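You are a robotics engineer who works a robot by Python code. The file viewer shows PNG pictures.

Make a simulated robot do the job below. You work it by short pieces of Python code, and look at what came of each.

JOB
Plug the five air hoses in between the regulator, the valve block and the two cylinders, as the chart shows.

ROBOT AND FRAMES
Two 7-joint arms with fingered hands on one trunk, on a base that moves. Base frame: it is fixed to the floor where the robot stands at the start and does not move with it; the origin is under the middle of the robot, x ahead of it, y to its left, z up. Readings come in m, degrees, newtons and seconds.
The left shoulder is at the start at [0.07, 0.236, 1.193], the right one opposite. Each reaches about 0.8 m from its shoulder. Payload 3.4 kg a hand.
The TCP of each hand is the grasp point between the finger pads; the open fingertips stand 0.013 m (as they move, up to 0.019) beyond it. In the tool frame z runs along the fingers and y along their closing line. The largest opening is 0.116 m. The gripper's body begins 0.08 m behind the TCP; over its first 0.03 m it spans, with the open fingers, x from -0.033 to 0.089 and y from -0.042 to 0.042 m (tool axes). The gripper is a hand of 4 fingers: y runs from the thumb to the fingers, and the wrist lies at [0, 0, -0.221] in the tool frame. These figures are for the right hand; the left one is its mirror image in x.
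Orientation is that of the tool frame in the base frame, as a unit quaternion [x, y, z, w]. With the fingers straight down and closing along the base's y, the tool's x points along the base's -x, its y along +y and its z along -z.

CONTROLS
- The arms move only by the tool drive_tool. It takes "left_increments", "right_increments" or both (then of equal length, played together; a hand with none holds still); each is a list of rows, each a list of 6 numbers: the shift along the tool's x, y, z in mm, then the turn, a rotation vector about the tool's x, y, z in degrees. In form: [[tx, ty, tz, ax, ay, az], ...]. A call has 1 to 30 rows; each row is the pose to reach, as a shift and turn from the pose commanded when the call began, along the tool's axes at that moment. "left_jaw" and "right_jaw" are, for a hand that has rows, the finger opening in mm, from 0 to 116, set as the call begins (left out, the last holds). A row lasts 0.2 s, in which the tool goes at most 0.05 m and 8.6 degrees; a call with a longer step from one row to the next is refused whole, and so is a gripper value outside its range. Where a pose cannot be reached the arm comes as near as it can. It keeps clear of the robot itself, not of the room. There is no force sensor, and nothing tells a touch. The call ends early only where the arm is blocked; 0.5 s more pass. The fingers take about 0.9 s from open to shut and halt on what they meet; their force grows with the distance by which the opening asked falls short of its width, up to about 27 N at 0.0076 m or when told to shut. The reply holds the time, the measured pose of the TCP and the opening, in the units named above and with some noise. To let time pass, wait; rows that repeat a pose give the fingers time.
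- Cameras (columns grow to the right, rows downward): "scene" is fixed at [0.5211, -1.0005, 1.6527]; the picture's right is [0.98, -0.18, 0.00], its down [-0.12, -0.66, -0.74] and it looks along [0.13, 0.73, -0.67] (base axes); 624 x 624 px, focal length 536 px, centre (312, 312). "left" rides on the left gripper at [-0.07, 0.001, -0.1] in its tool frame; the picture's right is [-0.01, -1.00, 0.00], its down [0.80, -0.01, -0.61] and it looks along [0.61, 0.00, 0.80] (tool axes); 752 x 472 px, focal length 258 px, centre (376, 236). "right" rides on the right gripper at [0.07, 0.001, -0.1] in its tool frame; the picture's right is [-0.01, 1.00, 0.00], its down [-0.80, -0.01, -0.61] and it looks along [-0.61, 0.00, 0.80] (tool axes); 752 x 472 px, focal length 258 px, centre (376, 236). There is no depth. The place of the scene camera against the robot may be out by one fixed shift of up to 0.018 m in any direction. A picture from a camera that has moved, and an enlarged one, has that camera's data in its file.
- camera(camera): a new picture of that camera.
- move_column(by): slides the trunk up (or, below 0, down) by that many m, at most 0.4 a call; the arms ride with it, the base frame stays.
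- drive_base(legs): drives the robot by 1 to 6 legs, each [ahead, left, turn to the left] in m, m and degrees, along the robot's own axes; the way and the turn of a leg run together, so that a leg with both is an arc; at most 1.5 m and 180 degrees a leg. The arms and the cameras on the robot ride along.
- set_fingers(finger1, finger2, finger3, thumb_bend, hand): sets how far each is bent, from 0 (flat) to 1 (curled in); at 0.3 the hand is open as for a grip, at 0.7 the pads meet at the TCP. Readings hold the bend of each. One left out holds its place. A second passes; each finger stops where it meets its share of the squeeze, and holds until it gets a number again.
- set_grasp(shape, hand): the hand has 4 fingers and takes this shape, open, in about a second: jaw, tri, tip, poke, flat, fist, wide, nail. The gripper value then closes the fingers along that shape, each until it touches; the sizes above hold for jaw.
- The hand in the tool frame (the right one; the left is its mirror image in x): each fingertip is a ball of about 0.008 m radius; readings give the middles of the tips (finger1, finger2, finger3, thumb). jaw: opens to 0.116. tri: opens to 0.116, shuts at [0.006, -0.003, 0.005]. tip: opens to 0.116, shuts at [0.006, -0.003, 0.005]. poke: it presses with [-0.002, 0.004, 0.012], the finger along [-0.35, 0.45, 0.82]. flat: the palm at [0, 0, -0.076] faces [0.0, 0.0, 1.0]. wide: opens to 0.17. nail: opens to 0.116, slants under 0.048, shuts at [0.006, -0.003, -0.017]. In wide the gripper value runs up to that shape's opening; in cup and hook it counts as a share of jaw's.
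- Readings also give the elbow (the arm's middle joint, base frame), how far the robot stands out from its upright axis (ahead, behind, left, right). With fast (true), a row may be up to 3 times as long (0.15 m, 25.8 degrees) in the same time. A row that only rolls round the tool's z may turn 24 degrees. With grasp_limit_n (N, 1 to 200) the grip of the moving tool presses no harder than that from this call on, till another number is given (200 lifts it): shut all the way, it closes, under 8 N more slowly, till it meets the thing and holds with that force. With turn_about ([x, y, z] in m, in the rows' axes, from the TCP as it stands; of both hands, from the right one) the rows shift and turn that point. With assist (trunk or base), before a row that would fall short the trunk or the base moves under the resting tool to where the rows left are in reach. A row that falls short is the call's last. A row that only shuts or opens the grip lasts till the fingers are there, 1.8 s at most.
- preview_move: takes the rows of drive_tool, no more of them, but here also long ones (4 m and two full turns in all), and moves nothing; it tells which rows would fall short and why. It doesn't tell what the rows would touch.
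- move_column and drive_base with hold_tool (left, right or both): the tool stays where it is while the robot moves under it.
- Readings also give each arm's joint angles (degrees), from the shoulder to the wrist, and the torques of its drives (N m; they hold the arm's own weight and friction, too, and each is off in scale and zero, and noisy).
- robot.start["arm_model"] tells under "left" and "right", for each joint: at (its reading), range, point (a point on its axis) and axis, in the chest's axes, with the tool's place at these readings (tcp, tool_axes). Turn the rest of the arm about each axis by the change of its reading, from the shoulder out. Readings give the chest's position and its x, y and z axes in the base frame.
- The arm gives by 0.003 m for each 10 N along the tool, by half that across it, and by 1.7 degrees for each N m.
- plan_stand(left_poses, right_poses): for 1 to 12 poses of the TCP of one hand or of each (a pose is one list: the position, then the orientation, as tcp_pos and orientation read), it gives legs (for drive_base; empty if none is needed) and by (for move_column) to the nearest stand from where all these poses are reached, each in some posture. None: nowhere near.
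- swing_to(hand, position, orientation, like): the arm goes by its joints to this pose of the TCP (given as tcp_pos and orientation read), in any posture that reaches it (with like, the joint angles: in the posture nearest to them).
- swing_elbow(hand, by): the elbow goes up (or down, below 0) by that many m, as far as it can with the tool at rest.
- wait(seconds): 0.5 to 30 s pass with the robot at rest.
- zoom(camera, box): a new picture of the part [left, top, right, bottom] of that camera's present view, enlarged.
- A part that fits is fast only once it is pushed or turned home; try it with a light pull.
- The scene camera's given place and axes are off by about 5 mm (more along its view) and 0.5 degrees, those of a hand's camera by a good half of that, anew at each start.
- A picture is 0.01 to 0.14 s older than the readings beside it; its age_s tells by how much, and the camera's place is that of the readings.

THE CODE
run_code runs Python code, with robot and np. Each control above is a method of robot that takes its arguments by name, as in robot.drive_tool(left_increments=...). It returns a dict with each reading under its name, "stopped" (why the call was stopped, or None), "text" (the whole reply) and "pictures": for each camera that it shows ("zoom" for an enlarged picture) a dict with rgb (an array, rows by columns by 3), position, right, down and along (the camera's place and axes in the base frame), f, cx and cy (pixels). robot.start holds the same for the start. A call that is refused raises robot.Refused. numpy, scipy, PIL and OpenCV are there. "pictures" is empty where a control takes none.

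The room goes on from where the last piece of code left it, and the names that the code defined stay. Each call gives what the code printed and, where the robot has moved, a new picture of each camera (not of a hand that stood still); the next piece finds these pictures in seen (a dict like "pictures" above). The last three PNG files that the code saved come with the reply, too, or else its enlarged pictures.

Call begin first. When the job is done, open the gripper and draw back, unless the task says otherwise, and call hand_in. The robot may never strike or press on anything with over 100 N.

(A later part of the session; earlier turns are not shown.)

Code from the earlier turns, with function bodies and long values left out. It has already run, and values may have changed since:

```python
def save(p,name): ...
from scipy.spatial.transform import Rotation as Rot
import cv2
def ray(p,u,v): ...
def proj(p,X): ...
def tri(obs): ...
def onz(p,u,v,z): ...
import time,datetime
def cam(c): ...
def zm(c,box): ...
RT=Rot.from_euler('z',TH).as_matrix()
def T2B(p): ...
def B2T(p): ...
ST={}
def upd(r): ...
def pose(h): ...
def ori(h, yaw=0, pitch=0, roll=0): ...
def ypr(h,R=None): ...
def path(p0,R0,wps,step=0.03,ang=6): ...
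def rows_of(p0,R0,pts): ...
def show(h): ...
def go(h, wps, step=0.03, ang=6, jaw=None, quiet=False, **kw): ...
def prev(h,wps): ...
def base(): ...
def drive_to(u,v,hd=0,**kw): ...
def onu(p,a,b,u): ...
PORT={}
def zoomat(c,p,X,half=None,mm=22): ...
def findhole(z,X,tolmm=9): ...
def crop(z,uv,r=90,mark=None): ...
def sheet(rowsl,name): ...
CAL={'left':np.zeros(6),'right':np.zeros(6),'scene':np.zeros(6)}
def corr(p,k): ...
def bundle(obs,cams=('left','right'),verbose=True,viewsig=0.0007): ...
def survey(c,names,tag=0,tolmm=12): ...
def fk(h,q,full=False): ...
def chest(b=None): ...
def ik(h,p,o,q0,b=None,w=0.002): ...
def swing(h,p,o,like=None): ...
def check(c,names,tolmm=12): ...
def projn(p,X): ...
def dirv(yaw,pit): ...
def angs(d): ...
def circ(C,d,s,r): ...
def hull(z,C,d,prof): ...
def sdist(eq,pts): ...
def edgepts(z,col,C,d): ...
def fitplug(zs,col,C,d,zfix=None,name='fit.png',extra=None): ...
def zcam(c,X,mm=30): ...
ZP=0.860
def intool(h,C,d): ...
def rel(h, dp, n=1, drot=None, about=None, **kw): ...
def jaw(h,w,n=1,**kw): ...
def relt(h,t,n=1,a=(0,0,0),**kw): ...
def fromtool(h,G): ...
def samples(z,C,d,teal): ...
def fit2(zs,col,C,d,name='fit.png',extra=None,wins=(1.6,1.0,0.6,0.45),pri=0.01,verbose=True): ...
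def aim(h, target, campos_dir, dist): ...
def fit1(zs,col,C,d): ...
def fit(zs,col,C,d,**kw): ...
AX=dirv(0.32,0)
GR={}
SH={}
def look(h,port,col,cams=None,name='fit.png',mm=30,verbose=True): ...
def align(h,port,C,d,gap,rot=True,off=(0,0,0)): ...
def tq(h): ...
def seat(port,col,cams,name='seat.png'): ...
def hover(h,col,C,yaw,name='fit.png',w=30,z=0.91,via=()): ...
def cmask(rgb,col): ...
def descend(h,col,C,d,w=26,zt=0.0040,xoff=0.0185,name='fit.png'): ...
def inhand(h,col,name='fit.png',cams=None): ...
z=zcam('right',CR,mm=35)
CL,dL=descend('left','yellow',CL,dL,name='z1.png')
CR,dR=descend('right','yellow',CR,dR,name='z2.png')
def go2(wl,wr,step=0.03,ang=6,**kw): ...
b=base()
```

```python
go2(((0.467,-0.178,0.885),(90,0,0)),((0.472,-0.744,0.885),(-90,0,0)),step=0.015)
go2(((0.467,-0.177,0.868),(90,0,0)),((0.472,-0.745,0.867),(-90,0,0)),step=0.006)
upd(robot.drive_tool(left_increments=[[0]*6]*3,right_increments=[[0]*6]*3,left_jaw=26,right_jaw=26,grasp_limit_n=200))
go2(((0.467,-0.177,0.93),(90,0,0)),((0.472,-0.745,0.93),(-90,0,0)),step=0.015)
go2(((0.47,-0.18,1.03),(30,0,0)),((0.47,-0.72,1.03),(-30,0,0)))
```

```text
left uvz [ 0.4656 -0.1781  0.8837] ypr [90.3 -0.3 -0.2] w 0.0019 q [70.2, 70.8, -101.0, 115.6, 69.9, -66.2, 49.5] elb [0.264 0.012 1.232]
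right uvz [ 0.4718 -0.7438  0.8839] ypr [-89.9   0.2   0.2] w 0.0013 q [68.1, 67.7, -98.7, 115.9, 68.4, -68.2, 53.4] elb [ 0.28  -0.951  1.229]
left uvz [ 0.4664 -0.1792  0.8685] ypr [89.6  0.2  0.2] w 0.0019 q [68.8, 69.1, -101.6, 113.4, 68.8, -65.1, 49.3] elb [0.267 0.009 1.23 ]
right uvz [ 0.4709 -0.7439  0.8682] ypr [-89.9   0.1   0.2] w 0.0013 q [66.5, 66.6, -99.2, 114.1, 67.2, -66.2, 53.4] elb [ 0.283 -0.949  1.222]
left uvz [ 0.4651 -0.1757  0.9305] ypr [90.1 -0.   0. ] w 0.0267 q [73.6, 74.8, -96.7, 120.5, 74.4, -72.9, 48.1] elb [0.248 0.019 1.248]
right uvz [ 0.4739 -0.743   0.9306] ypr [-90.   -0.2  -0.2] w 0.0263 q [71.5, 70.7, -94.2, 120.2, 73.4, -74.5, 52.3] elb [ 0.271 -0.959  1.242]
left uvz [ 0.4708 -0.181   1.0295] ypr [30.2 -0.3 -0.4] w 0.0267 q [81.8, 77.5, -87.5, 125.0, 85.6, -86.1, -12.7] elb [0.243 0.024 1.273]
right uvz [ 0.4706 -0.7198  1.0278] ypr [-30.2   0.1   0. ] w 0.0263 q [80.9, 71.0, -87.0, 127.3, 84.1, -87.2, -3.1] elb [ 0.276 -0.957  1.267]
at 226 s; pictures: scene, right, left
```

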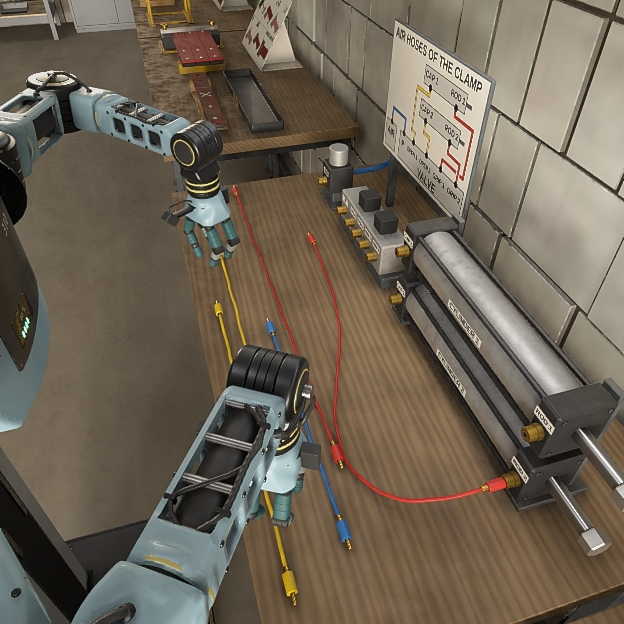

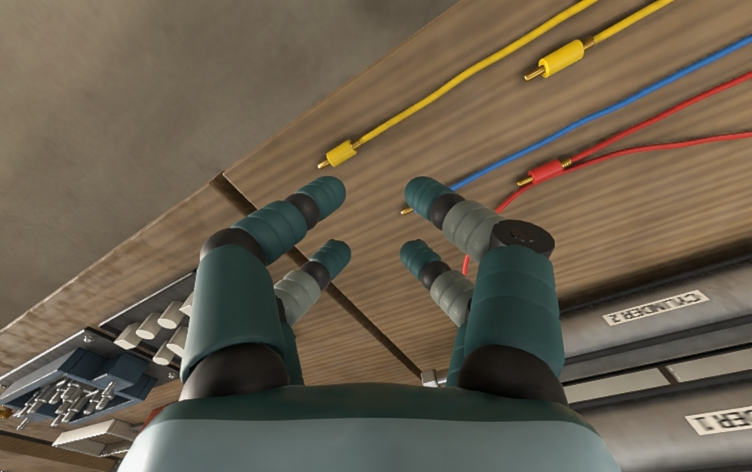

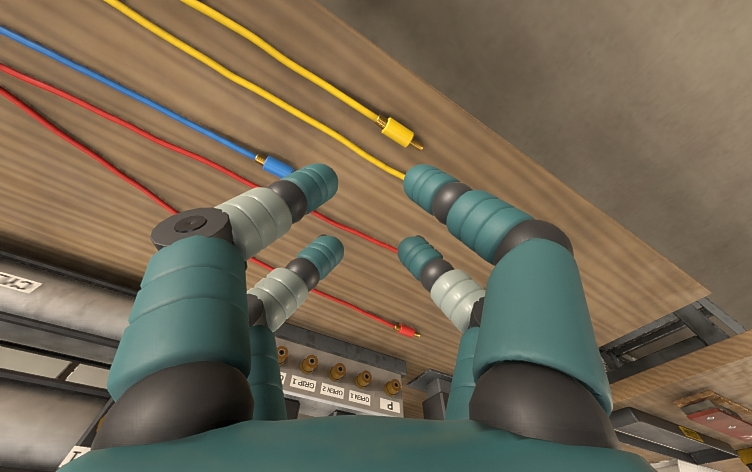

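```python
go2(((0.47,-0.18,1.10),(0,0,0)),((0.45,-0.68,1.10),(-45,0,0)))
drive_to(0.24,-0.47)
go('right',[((0.61,-0.58,1.0),(-90,0,0))])
Sc=corr(cam('scene'),CAL['scene'])
def tab(p,a,b,z=0.855): return B2T(onz(p,a,b,z))
```

```text
left uvz [ 0.4698 -0.1787  1.1007] ypr [-0.2  0.2  0.1] w 0.0267 q [87.6, 77.5, -80.6, 125.5, 93.3, -95.9, -42.6] elb [0.24  0.022 1.289]
right uvz [ 0.4489 -0.6804  1.0992] ypr [-44.7   0.3  -0.1] w 0.0263 q [88.1, 65.5, -80.8, 131.9, 94.1, -96.2, 21.7] elb [ 0.301 -0.948  1.288]
base [ 0.23  -0.468 -0.3  ]
right uvz [ 0.6105 -0.581   1.0001] ypr [-90.   -0.2  -0.3] w 0.0263 q [78.3, 43.0, -90.0, 120.4, 78.6, -87.4, 77.2] elb [ 0.513 -0.87   1.242]
at 233 s; pictures: scene, right, left
```

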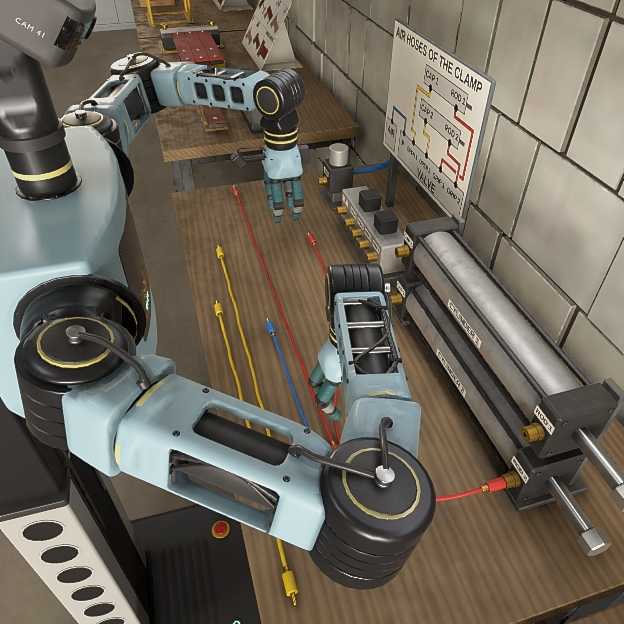

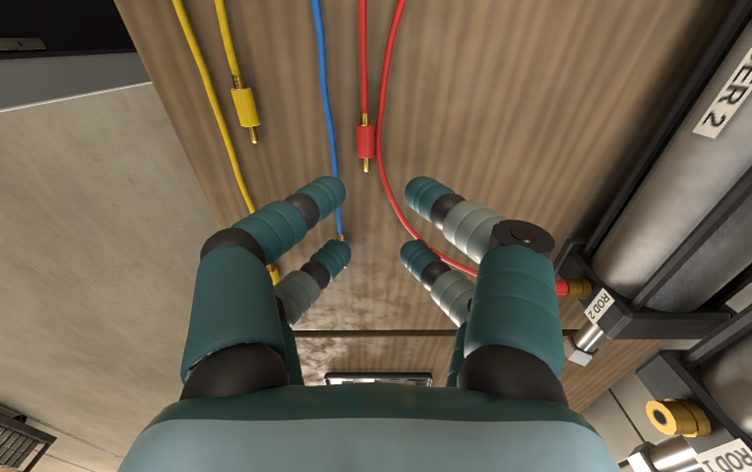

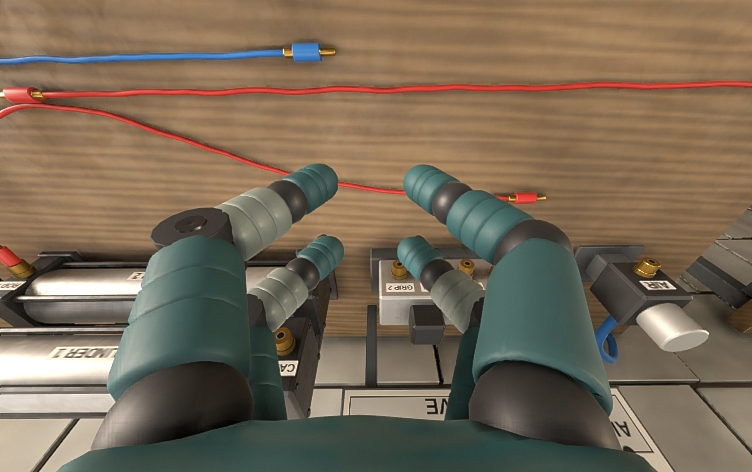

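```python
p=corr(seen['right'],CAL['right'])
for a,b in [(400,10),(384,80),(379,140),(386,185),(405,222),(440,255),(366,142),(338,200),(324,100)]: print((a,b),tab(p,a,b,0.857))
go('right',[((0.598,-0.668,0.92),(-90,0,0))],jaw=2)
go('right',[((0.598,-0.668,0.8665),(-90,0,0))],step=0.012)
go('right',[((0.645,-0.655,0.8665),(-90,0,0)),((0.665,-0.60,0.8665),(-90,0,0)),((0.672,-0.53,0.8665),(-90,0,0))],step=0.012)
go('right',[((0.665,-0.53,0.93),(-90,0,0))],step=0.015)
C,d=hover('right','red',(0.602,-0.582),-90)
```

```text
(400, 10) [ 0.6279 -0.4881  0.857 ]
(384, 80) [ 0.6169 -0.5311  0.857 ]
(379, 140) [ 0.6128 -0.5791  0.857 ]
(386, 185) [ 0.6201 -0.6248  0.857 ]
(405, 222) [ 0.6426 -0.6711  0.857 ]
(440, 255) [ 0.6897 -0.7214  0.857 ]
(366, 142) [ 0.6007 -0.5808  0.857 ]
(338, 200) [ 0.5686 -0.6421  0.857 ]
(324, 100) [ 0.566  -0.5455  0.857 ]
right uvz [ 0.5999 -0.6679  0.9192] ypr [-90.    0.1   0.1] w 0.0 q [69.4, 58.5, -95.9, 121.7, 67.6, -76.0, 66.0] elb [ 0.452 -0.923  1.226]
right uvz [ 0.5964 -0.6673  0.8675] ypr [-90.    0.2   0.2] w 0.0 q [64.7, 55.2, -99.9, 115.5, 61.9, -69.6, 66.2] elb [ 0.46  -0.914  1.209]
right uvz [ 0.6738 -0.5292  0.8669] ypr [-90.    0.3   0.2] w 0.0 q [66.0, 23.9, -95.4, 88.4, 67.4, -74.7, 68.1] elb [ 0.537 -0.788  1.18 ]
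right uvz [ 0.6653 -0.5322  0.9303] ypr [-90.   -0.1  -0.1] w 0.0 q [71.8, 27.7, -92.5, 97.6, 72.4, -81.4, 71.2] elb [ 0.542 -0.805  1.208]
right uvz [ 0.603  -0.5624  0.9116] ypr [-90.  -0.   0.] w 0.0298 q [68.8, 37.6, -96.8, 113.3, 66.4, -79.1, 78.5] elb [ 0.515 -0.85   1.201]
plug C [ 0.6002 -0.5777  0.8601] yaw/pitch [-90.   2.] [(216, 0.12, 0.95)]
plug C [ 0.6002 -0.5777  0.8601] yaw/pitch [-89.8   2. ] [(249, 0.1, 1.0)]
at 243 s; pictures: scene, right, fit.png
```

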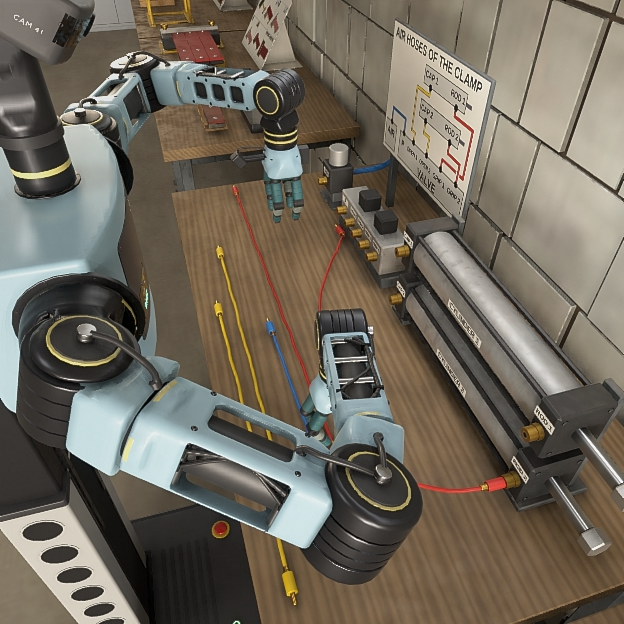

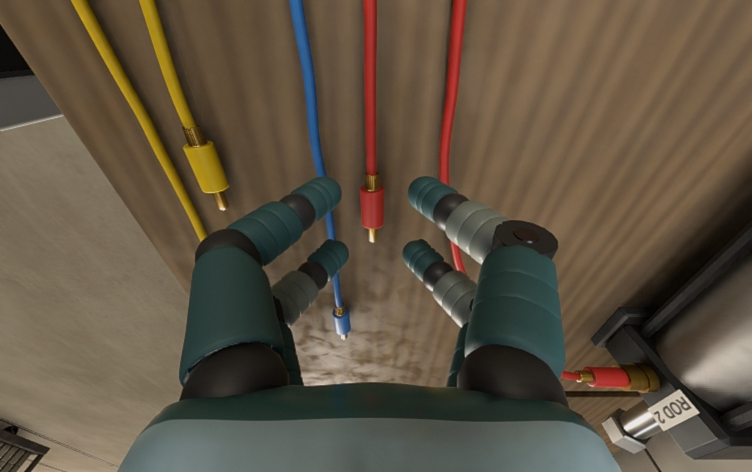

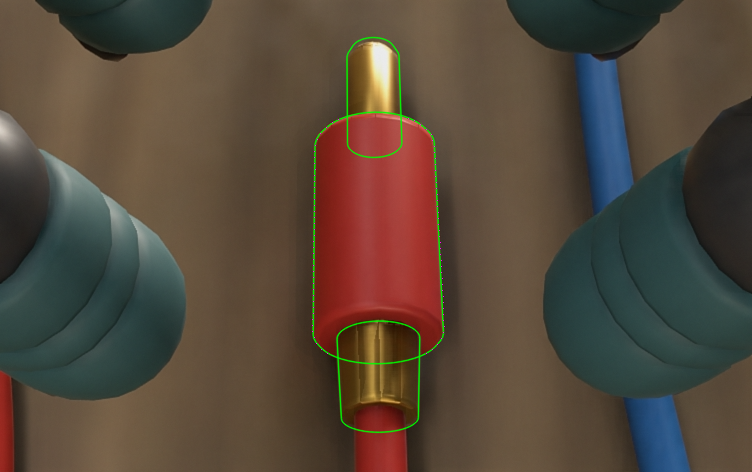

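```python
C,d=descend('right','red',C,d,w=24,name='z1.png')
def grab(h,col,name='z2.png'):
    g=GR[h][0]
    if g[2]>0.0058: relt(h,(0,0,min(0.0025,g[2]-0.0045)),1)
    jaw(h,0,n=6,grasp_limit_n=6)
    sg=-1 if h=='right' else 1
    GR[h]=(np.array([g[0],0,0.0055]),np.array([sg*1.,0,0]))
    jaw(h,0,n=3,grasp_limit_n=200)
    inhand(h,col,None)
    rel(h,(0,0,0.03),4)
    return inhand(h,col,name)
C,d=grab('right','red')
```

```text
plug C [ 0.6009 -0.5777  0.8604] yaw/pitch [-89.9  -0.6] [(232, 0.04, 1.0)]
  in tool [-20.1   0.7  12.7] [-1.    -0.004  0.007] tcp z 0.8722
plug C [ 0.5996 -0.5776  0.8598] yaw/pitch [-89.9  -0.4] [(233, 0.04, 0.98)]
  in tool [-20.1  -1.5   4.7] [-1.    -0.006 -0.001] tcp z 0.8635
   tq [6.8, 1.4, 2.61, 1.33, 0.21, -0.05, 0.0] tcp [ 0.6005 -0.5585  0.8633] w 0.0237
w 0.0005 tips [[18.7, 11.2, 6.5], [-19.1, 14.0, 4.7], [-19.6, -14.2, 5.1], [19.0, -8.2, 6.2]] [0.67, 0.66, 0.66, 0.7]
w 0.0009 tips [[18.2, 10.1, 5.3], [-18.4, 12.7, 4.5], [-18.7, -12.3, 3.8], [19.0, -8.2, 6.2]] [0.68, 0.67, 0.67, 0.7]
plug C [ 0.6003 -0.5789  0.8594] yaw/pitch [-91.9   0.7] [(146, 0.06)]
  grip [-18.9  -0.4   5.4] [-0.999 -0.043 -0.02 ] tips [[18.2, 10.1, 5.3], [-18.4, 12.7, 4.5], [-18.7, -12.3, 3.8], [19.0, -8.2, 6.2]]
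plug C [ 0.6005 -0.5806  0.885 ] yaw/pitch [-91.6   2. ] [(151, 0.06)]
  grip [-20.3   1.7   6.6] [-0.999 -0.036 -0.039] tips [[18.2, 10.1, 5.3], [-18.4, 12.7, 4.5], [-18.7, -12.3, 3.8], [19.0, -8.2, 6.2]]
at 251 s; pictures: scene, right, z1.png, z2.png
```

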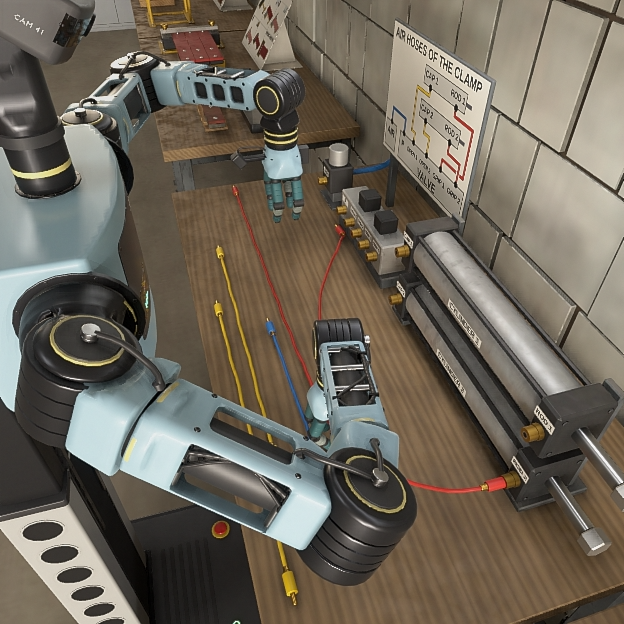

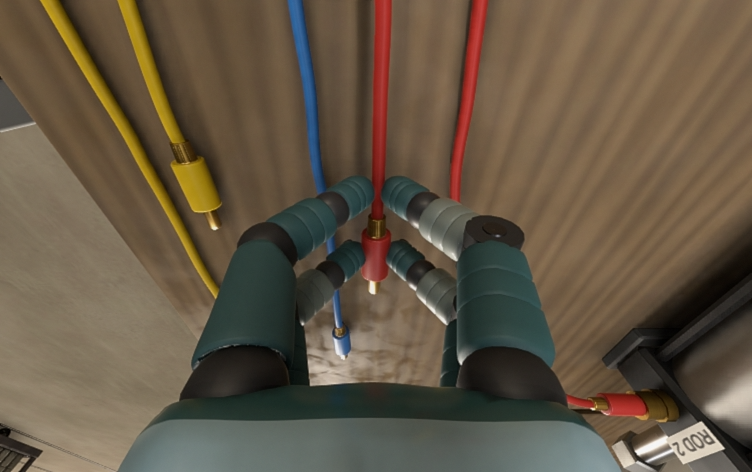

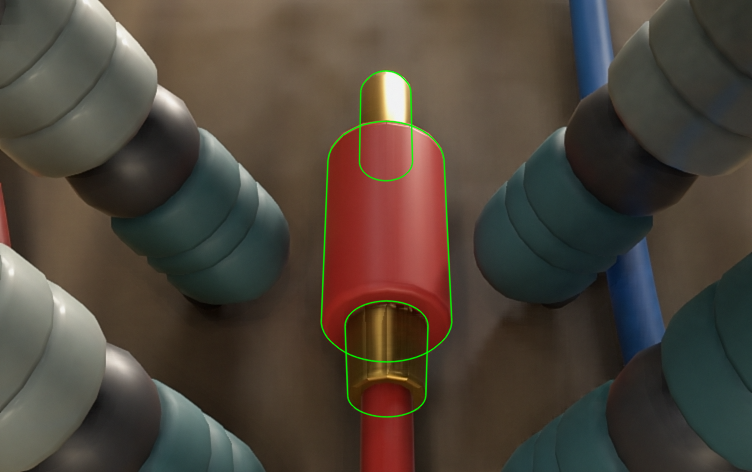

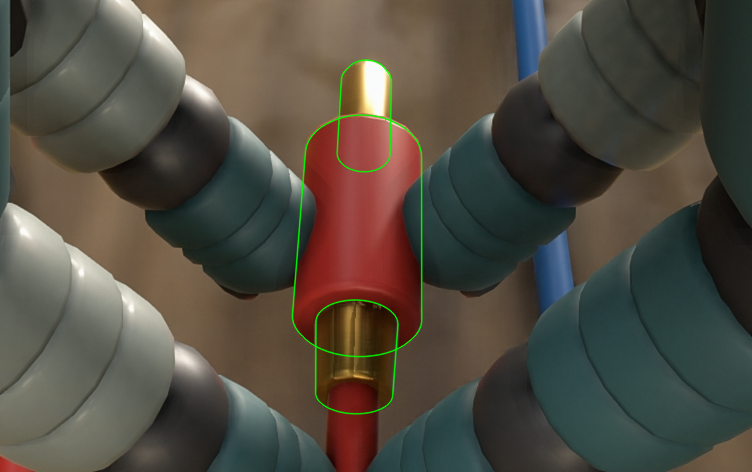

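```python
def jac(h,dvec):
    q=np.array(ST[h+'_joint angles']);c,Cc=chest();J=[]
    for i in range(7):
        a=q.copy();a[i]+=0.1;b=q.copy();b[i]-=0.1
        J.append((Cc@(fk(h,a)[0]-fk(h,b)[0]))@T2B(dvec)/np.radians(0.2))
    return np.array(J)
TQ0={}
def force(h):
    J=jac(h,AX)[4:6];dt=(np.array(ST[h+'_joint torques'])-TQ0[h])[4:6];return float(J@dt/(J@J))
def lineup(h,port,col,cams=None):
    SH.clear()
    C,d=look(h,port,col,cams,name='z1.png',verbose=True)
    for gap in (0.025,0.011,0.011,0.004):
        e=C+d*0.03-PORT[port]+AX*gap
        if np.linalg.norm(e)<0.0008 and np.degrees(np.arccos(d@AX))<1.2: continue
        align(h,port,C,d,gap);C,d=look(h,port,col,cams,name='z2.png' if gap>0.01 else 'z3.png',verbose=gap<0.02)
    TQ0[h]=np.array(ST[h+'_joint torques']);show(h)
    return C,d
go('right',[((0.62,-0.62,0.95),(-75,0,0)),((0.67,-0.70,1.02),(-35,0,0)),((0.72,-0.729,1.038),(0,0,0))],step=0.015,ang=4)
go('left',[((0.64,-0.35,1.10),(-35,15,0)),((0.68,-0.53,1.08),(-65,30,0))],jaw=116)
C,d=inhand('right','red',cams=['right','left'])
```

```text
right uvz [ 0.7203 -0.7294  1.0395] ypr [-0.1  0.   0.1] w 0.0008 q [85.6, 55.7, -89.0, 98.9, 87.2, -87.6, -47.1] elb [ 0.473 -0.916  1.274]
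left uvz [ 0.6811 -0.5291  1.0823] ypr [-65.   29.9   0.2] w 0.1156 q [81.3, 27.2, -83.6, 109.2, 74.1, -66.2, -71.6] elb [ 0.561 -0.133  1.254]
plug C [ 0.7416 -0.7291  1.0321] yaw/pitch [-1.3  1.6] [(150, 0.17), (98, 0.12)]
  grip [-21.4   1.5   7.2] [-0.999 -0.018 -0.027] tips [[18.2, 10.1, 5.3], [-19.1, 12.3, 5.1], [-18.7, -12.3, 3.8], [19.0, -8.2, 6.2]]
at 261 s; pictures: scene, right, left, fit.png
```

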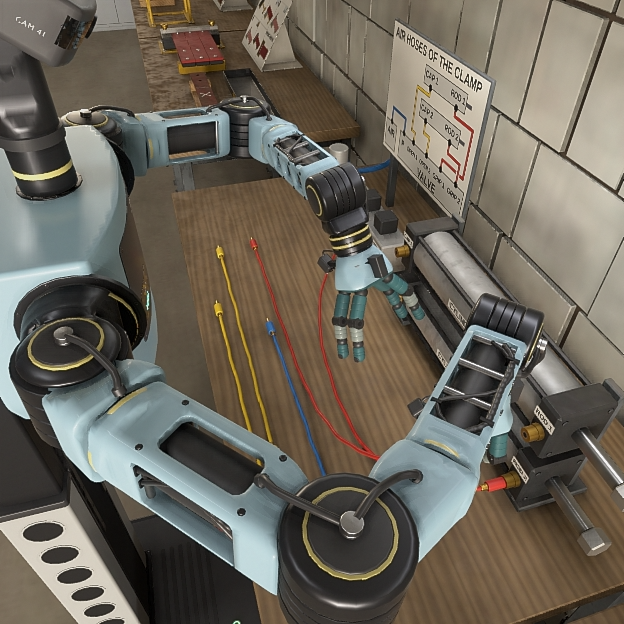

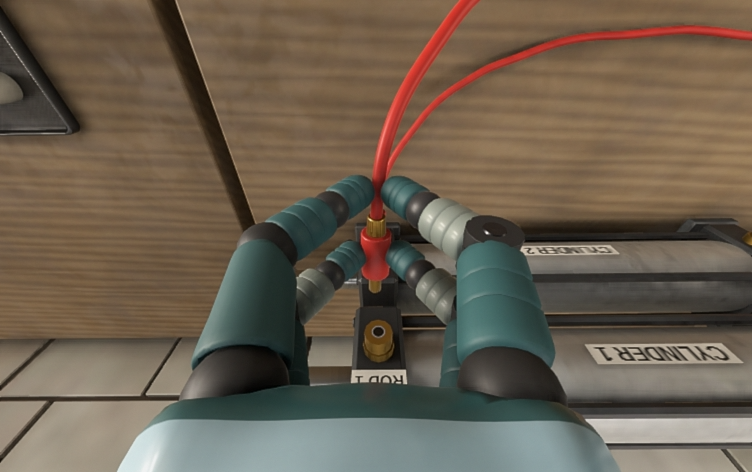

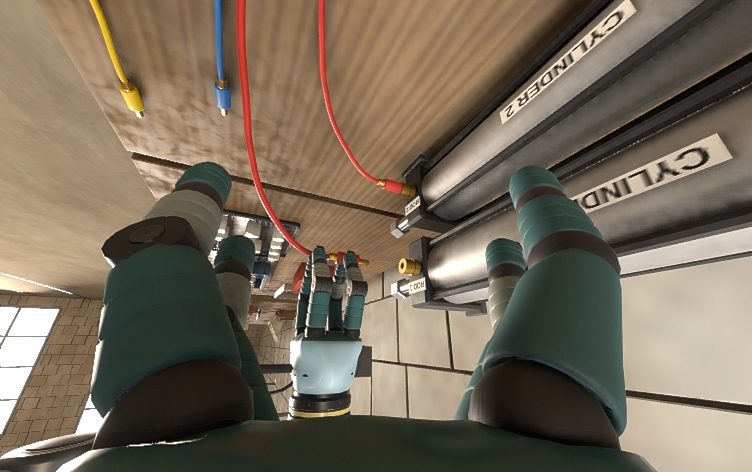

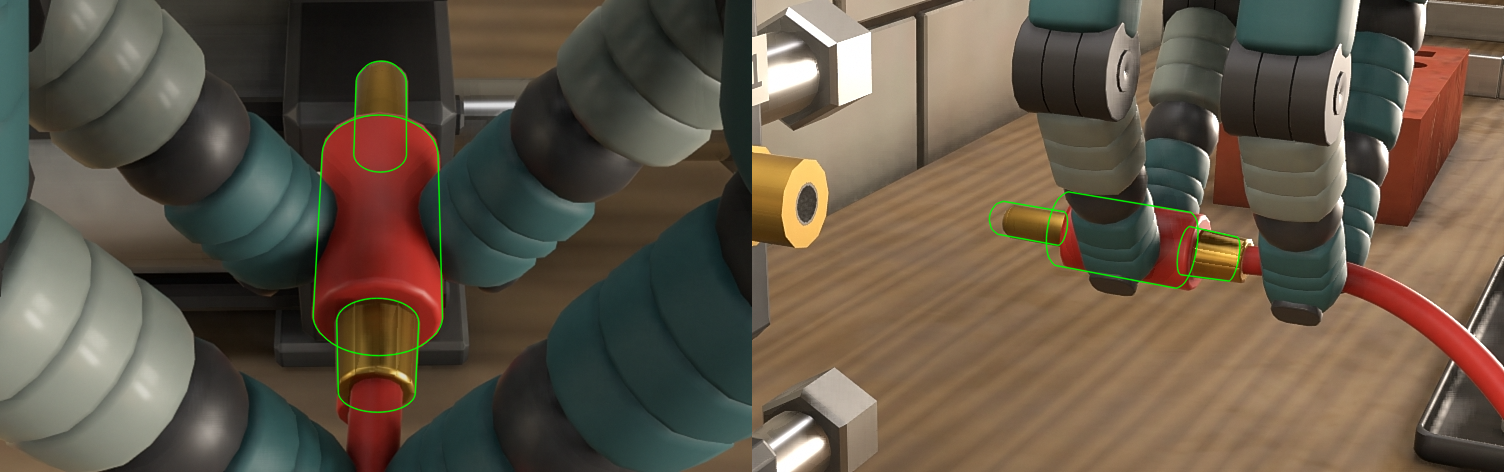

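```python
def coarse(zs,col,C,d,rng=4.0,st=0.5):
    g=np.arange(-rng,rng+1e-6,st);D=np.stack(np.meshgrid(g,g,g,indexing='ij'),-1).reshape(-1,3)/1000
    tot=np.zeros(len(D))
    for z in zs:
        m,teal=cmask(z['rgb'],col)
        td=cv2.dilate(cv2.morphologyEx(teal.astype(np.uint8),cv2.MORPH_OPEN,np.ones((3,3),np.uint8)),np.ones((9,9),np.uint8))
        sm,s=samples(z,C,d,td*0)
        P=np.vstack([a for a,b in sm]);N=np.vstack([b for a,b in sm])
        im=cv2.GaussianBlur(np.sqrt(z['rgb'].astype(np.float32))*16,(0,0),max(1.0,0.25*s))
        im=im-0.55*im.mean(-1,keepdims=True)
        gx=cv2.Sobel(im,cv2.CV_32F,1,0,ksize=3)*(1-td[...,None]);gy=cv2.Sobel(im,cv2.CV_32F,0,1,ksize=3)*(1-td[...,None])
        sh=projn(z,(C+D)@RT.T)-proj(z,T2B(C));key=np.round(sh).astype(int);uq,inv=np.unique(key,axis=0,return_inverse=True)
        Q=P[None]+uq[:,None,:];X=np.clip(Q[...,0].astype(int),0,im.shape[1]-1);Y=np.clip(Q[...,1].astype(int),0,im.shape[0]-1)
        v=np.linalg.norm(gx[Y,X]*N[None,:,0,None]+gy[Y,X]*N[None,:,1,None],axis=-1)
        sc=np.tanh(v/30).mean(1);tot+=sc[inv.ravel()]
    tot-=np.linalg.norm(D,axis=1)*2
    return C+D[tot.argmax()]
def fit(zs,col,C,d,name='fit.png',extra=None,verbose=True):
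    zs=[z for z in zs if z is not None]
    C=coarse(zs,col,C,d)
    C,d=fit2(zs,col,C,d,name=None,wins=(1.4,1.0,1.0),verbose=False)
    return fit2(zs,col,C,d,name=name,extra=extra,wins=(0.8,0.6,0.45),verbose=verbose)
def look(h,port,col,cams=None,name='fit.png',mm=30,verbose=True):
    cams=cams or [h,'left' if h=='right' else 'right']
    C,d=fromtool(h,GR[h]);H=PORT[port];zs=[]
    far=np.linalg.norm(H-C)>0.06
    mid=C+d*0.008 if far else (C+d*0.008)*0.75+H*0.25
    gap=(H-(C+d*0.03))@AX
    for c in cams:
        z=zcam(c,mid,mm=mm)
        if z is None: continue
        if gap>0.003:
            z2=zcam(c,H,mm=20) if far else z
            b=findhole(z2,H,4.5) if z2 is not None else None
            if b is not None:
                o,r=ray(z2,b[1]+.5,b[2]+.5);X=T2B(H);SH[c]=(X-(o+r*((X-o)@r)),np.array(z['position']))
        if c in SH and np.linalg.norm(SH[c][1]-z['position'])<(0.0006 if c==h else 0.004):
            z['position']=z['position']+SH[c][0]
            if verbose: print('  ',c,'shift',(SH[c][0]*1000).round(1),end='')
        zs.append(z)
    C,d=fit(zs,col,C,d,name=name,extra=H,verbose=verbose)
    GR[h]=intool(h,C,d);tip=C+d*0.03
    print('  tip-hole mm',((tip-H)*1000).round(1),'ang',np.round(angs(d),1),'grip',(GR[h][0]*1000).round(1),GR[h][1].round(3))
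    return C,d
SH.clear();t=time.time();C,d=look('right','ROD1','red');print(time.time()-t)
```

```text
right shift [-0.3 -1.  -0.7]   left shift [1.3 0.8 0.5]plug C [ 0.7407 -0.7302  1.0318] yaw/pitch [-1.3  1.1] [(148, 0.15), (162, 0.06)]
  tip-hole mm [-49.3  -1.8   2.3] ang [-1.3  1.1] grip [-20.6   0.4   7.5] [-1.    -0.019 -0.02 ]
13.379726886749268
at 261 s; pictures: fit.png
```

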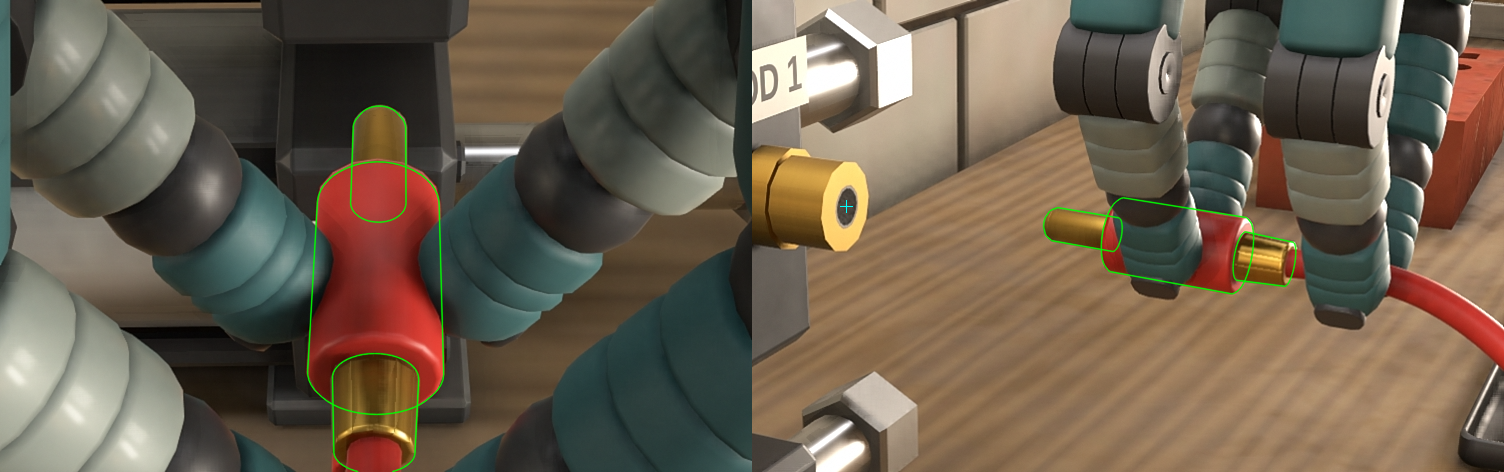

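```python
C,d=lineup('right','ROD1','red')
```

```text
right shift [-0.3 -1.  -0.7]   left shift [1.3 0.8 0.5]plug C [ 0.7407 -0.7302  1.0318] yaw/pitch [-1.3  1.1] [(147, 0.15), (164, 0.05)]
  tip-hole mm [-49.3  -1.8   2.3] ang [-1.3  1.1] grip [-20.6   0.4   7.5] [-1.    -0.019 -0.019]
  tip-hole mm [-25.8   2.3  -0.4] ang [0.4 0.2] grip [-19.6  -0.4   7.5] [-1.    -0.019 -0.02 ]
   right shift [0.2 0.4 0.3]   left shift [1.3 0.8 0.6]plug C [ 0.7786 -0.7299  1.0304] yaw/pitch [0.5 0.2] [(125, 0.12), (143, 0.07)]
  tip-hole mm [-11.3  -0.5   0.3] ang [0.5 0.2] grip [-20.5   0.5   6.8] [-1.    -0.015 -0.023]
   left shift [1.3 0.8 0.6]plug C [ 0.7866 -0.7296  1.0281] yaw/pitch [0.5 0. ] [(123, 0.1), (142, 0.1)]
  tip-hole mm [-3.4 -0.3 -2. ] ang [0.5 0. ] grip [-19.6  -1.4   7.7] [-1.    -0.018 -0.016]
right uvz [ 0.7671 -0.7287  1.0361] ypr [ 1.5 -0.9  0.1] w 0.0008 q [86.7, 47.1, -90.3, 83.9, 88.5, -87.7, -55.1] elb [ 0.505 -0.888  1.276]
at 265 s; pictures: scene, right, z1.png, z2.png, z3.png
```

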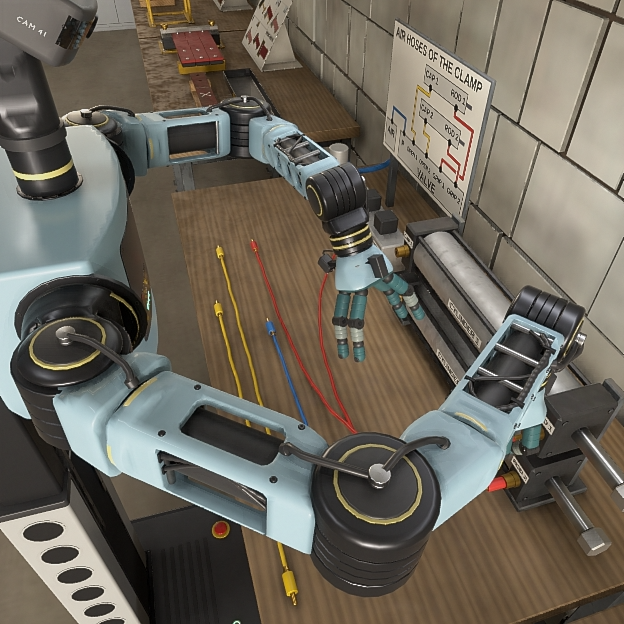

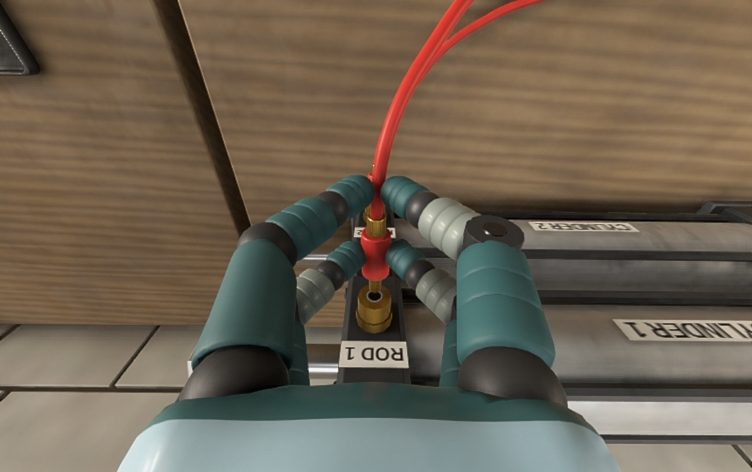

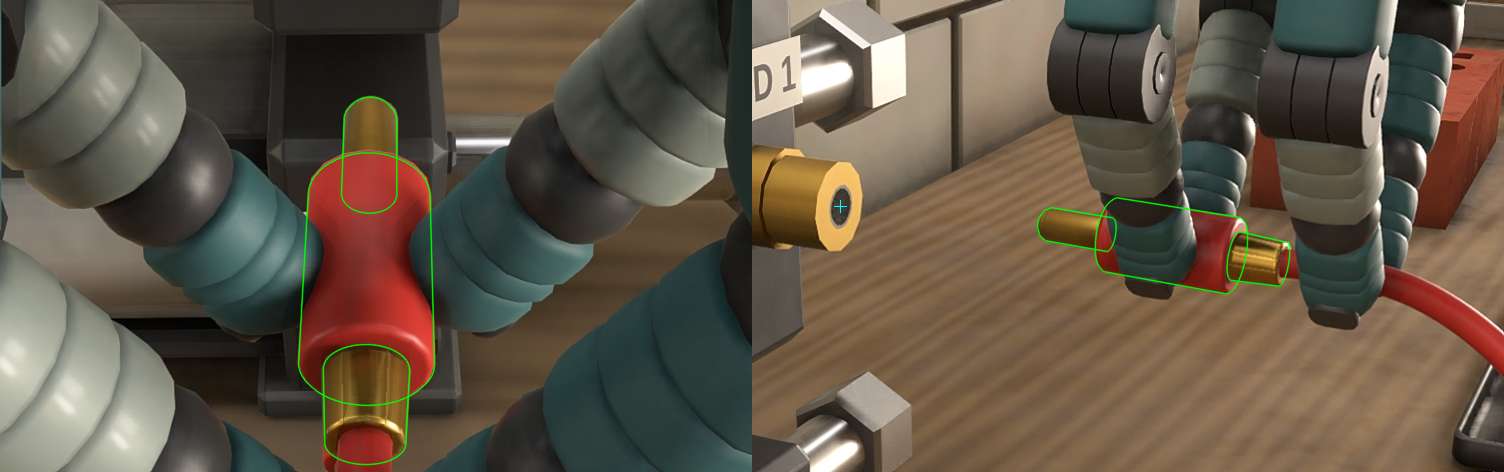

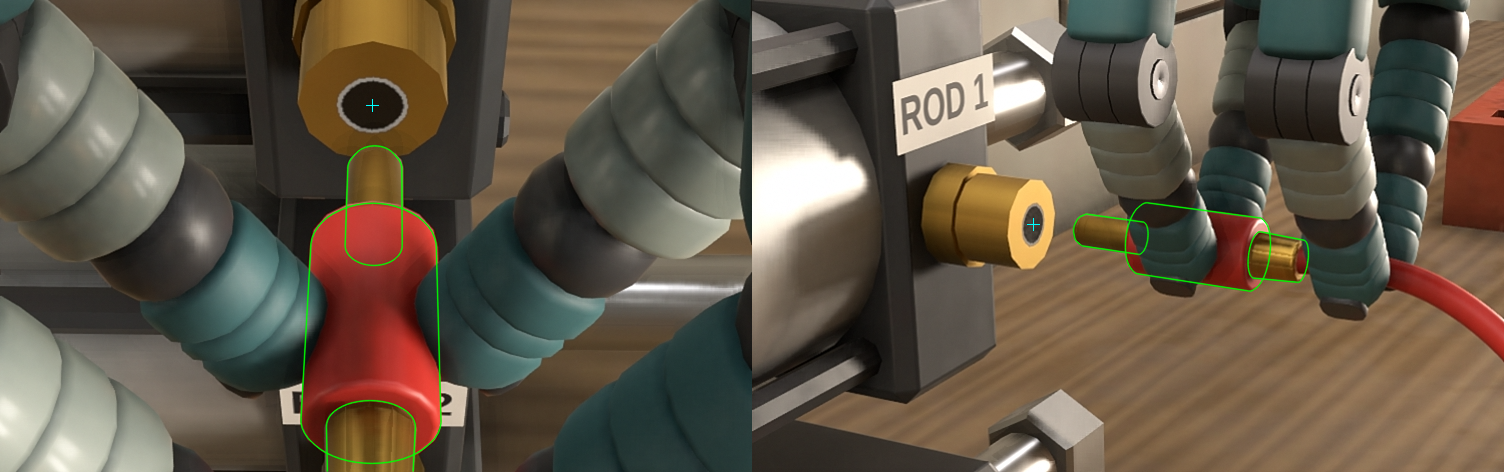

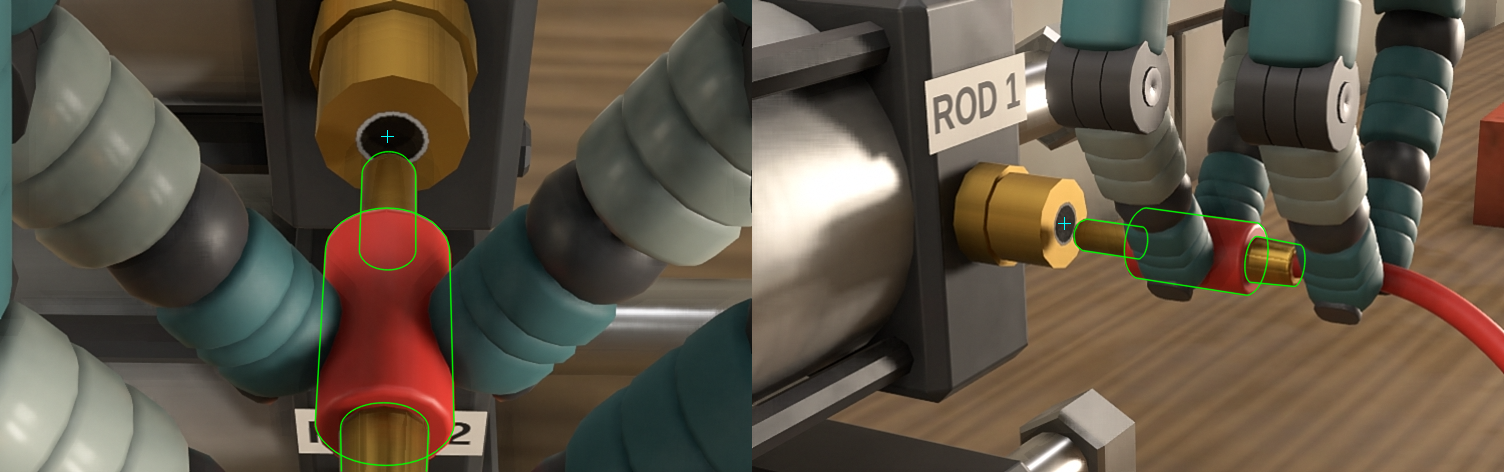

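```python
def trim(h,port,col,C,d,cams=None,gap=0.0025,tol=0.0008):
    for i in range(5):
        e=C+d*0.03-PORT[port];lat=e-AX*(e@AX)
        if np.linalg.norm(lat)<tol: return C,d,True
        rel(h,-lat*(0.85 if i else 1)+AX*np.clip(-gap-e@AX,-0.003,0.001),1)
        C,d=look(h,port,col,cams,name='z1.png',verbose=False)
    e=C+d*0.03-PORT[port];lat=e-AX*(e@AX)
    return C,d,np.linalg.norm(lat)<0.0012
def push(h,port,col,C,d,cams=None,fresh=True):
    if fresh: TQ0[h]=np.array(ST[h+'_joint torques'])
    g0=GR[h][0].copy();dep=(C+d*0.03-PORT[port])@AX
    for i in range(10):
        s=(0.003-dep if dep<0 else 0.005 if dep<0.008 else 0.003)
        rel(h,AX*s,2 if s>0.004 else 1);F=force(h);print('step %.1f F %.1f'%(s*1000,F),end='')
        C,d=look(h,port,col,cams,name='z2.png' if i==0 else 'z3.png',verbose=False);dep=(C+d*0.03-PORT[port])@AX
        slip=np.linalg.norm(GR[h][0]-g0);ang=np.degrees(np.arccos(d@AX))
        if dep>0.0150: print('HOME');return C,d,True
        if slip>0.0065 or abs(F)>30 or ang>6 or (dep<0.003 and abs(F)>9): print('ABORT',slip,F,ang);return C,d,False
    return C,d,False
def tug(h,port,col,cams=None):
    for i in range(8):
        F=force(h)
        if F<-4: break
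        rel(h,-AX*float(np.clip((F+6)/4.5,1.2,4.5))/1000,1)
    print('pull F %.1f'%force(h),end='');C,d=look(h,port,col,cams,name='z1.png',verbose=False)
    ok=(C+d*0.03-PORT[port])@AX>0.0148
    rel(h,AX*0.002,1);print('F %.1f'%force(h),'fast' if ok else 'LOOSE');return ok
def release(h,w=30,back=0.06,up=0.045):
    jaw(h,w,n=2)
    P,R=pose(h);u=B2T(-R[:,2])
    rel(h,u*up-AX*0.005,4);rel(h,u*0.03-AX*back+np.array([0,0,0.02]),3);show(h)
C,d,ok=trim('right','ROD1','red',C,d)
if ok: C,d,ok=push('right','ROD1','red',C,d)
```

```text
tip-hole mm [-3.4  1.2  0.9] ang [0.3 0.1] grip [-20.6  -0.3   7.2] [-1.    -0.021 -0.017]
  tip-hole mm [-3.1  0.   0.3] ang [0.4 0.1] grip [-21.3   1.    7.6] [-1.    -0.019 -0.017]
step 6.1 F 0.7  tip-hole mm [ 3.6 -0.5 -0. ] ang [ 0.  -1.1] grip [-19.8   0.1   7.3] [-1.    -0.026  0.   ]
step 5.0 F 5.6  tip-hole mm [ 6.5 -0.5  0.5] ang [ 0.1 -1.2] grip [-19.9  -0.5   6.5] [-1.    -0.024  0.002]
step 5.0 F 7.7  tip-hole mm [ 9.6 -0.   0.7] ang [ 0.4 -1.5] grip [-18.8  -0.6   5.8] [-1.    -0.019  0.008]
step 3.0 F 13.5  tip-hole mm [12.1  0.9  0.1] ang [ 0.4 -0.4] grip [-19.8   1.6   7.4] [-1.    -0.02  -0.016]
step 3.0 F 20.1  tip-hole mm [10.5 -0.   0.5] ang [ 0.1 -2.3] grip [-17.6  -0.    6. ] [-1.    -0.024  0.017]
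step 3.0 F 16.7  tip-hole mm [15.9  0.3  1.3] ang [ 0.3 -0.4] grip [-20.   -0.2   7. ] [-1.    -0.021 -0.015]
HOME
at 270 s; pictures: scene, right, z1.png, z2.png, z3.png
```

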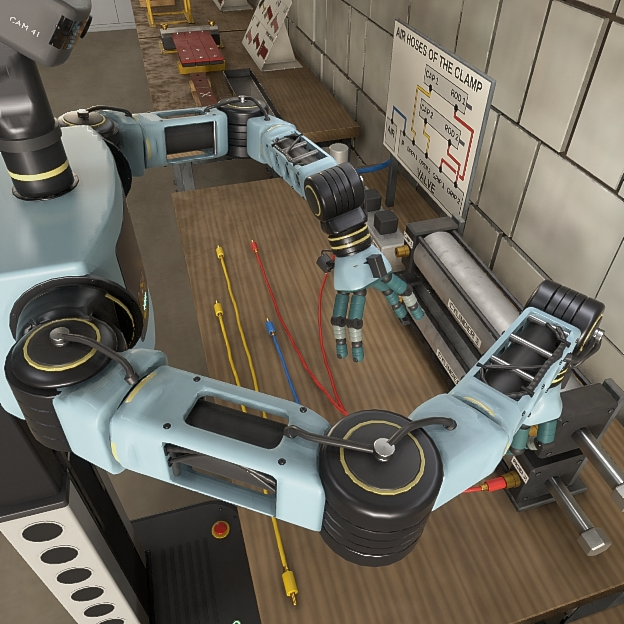

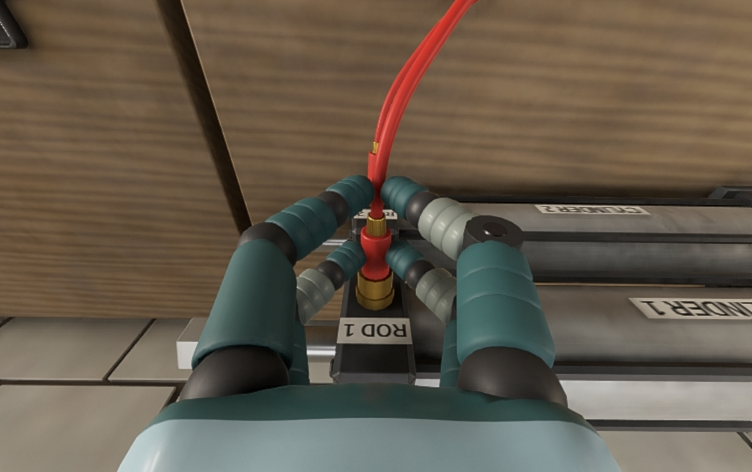

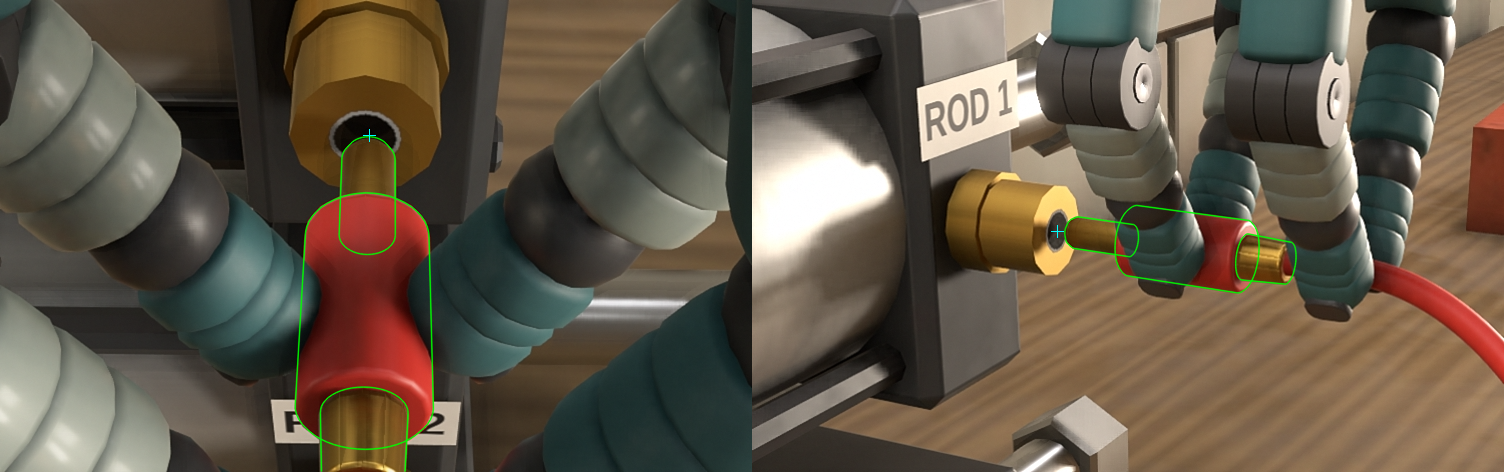

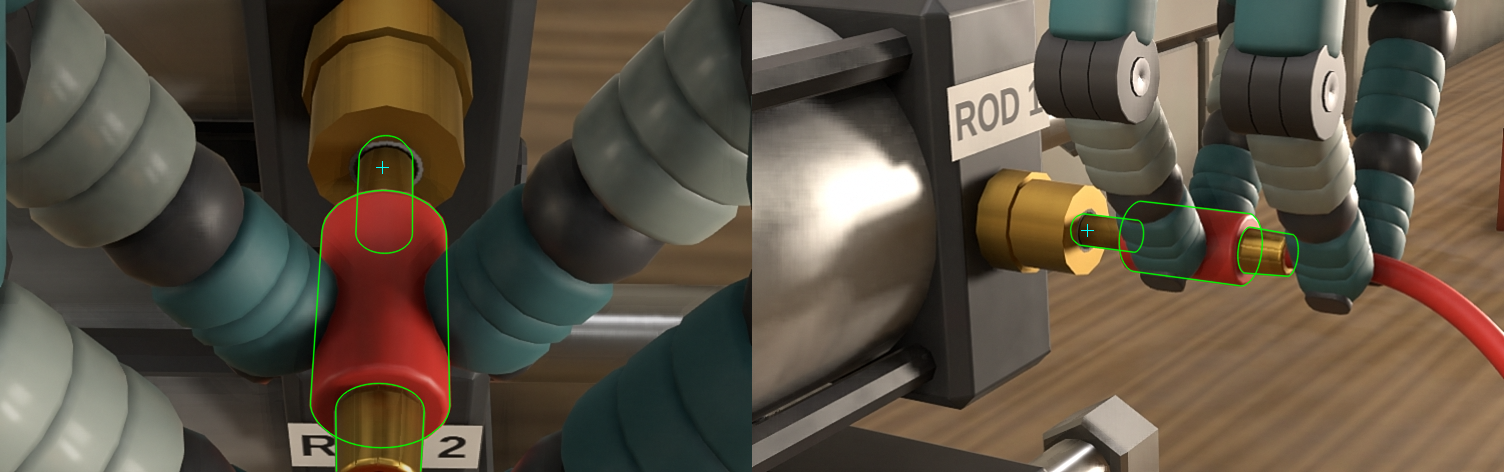

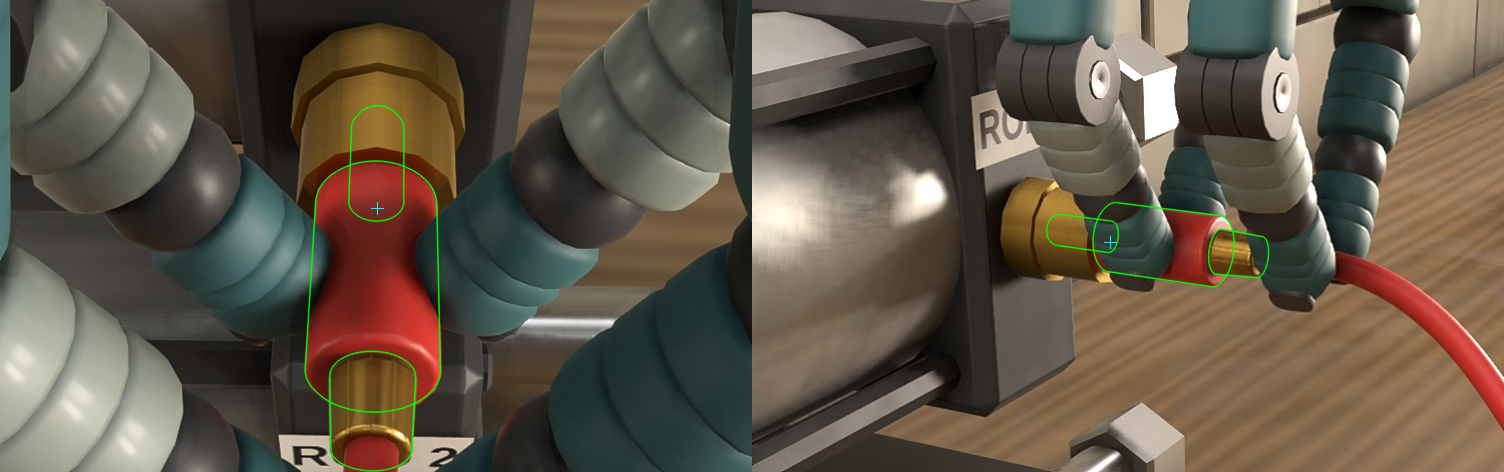

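```python
if tug('right','ROD1','red'):
    release('right');seat('ROD1','red',['right','left'])
```

```text
pull F -5.8  tip-hole mm [16.5 -0.7  1.1] ang [ 0.4 -0. ] grip [-19.2  -0.8   6.2] [-1.    -0.019 -0.016]
F -5.5 fast
w 0.0321 tips [[19.3, 22.1, 4.7], [-18.5, 23.6, 5.2], [-19.7, -24.3, 4.9], [19.8, -24.2, 4.2]] [0.59, 0.59, 0.59, 0.59]
right uvz [ 0.7213 -0.7288  1.1348] ypr [ 1.5 -0.9 -0.1] w 0.0314 q [94.9, 54.1, -84.4, 96.7, 94.4, -99.6, -48.9] elb [ 0.482 -0.911  1.31 ]
plug C [ 0.8063 -0.7304  1.0296] yaw/pitch [1.3 0.2] [(145, 0.21), (180, 0.11)]
ROD1 tip-hole [16.3 -0.6 -0.4]
at 276 s; pictures: scene, right, z1.png, seat.png
```

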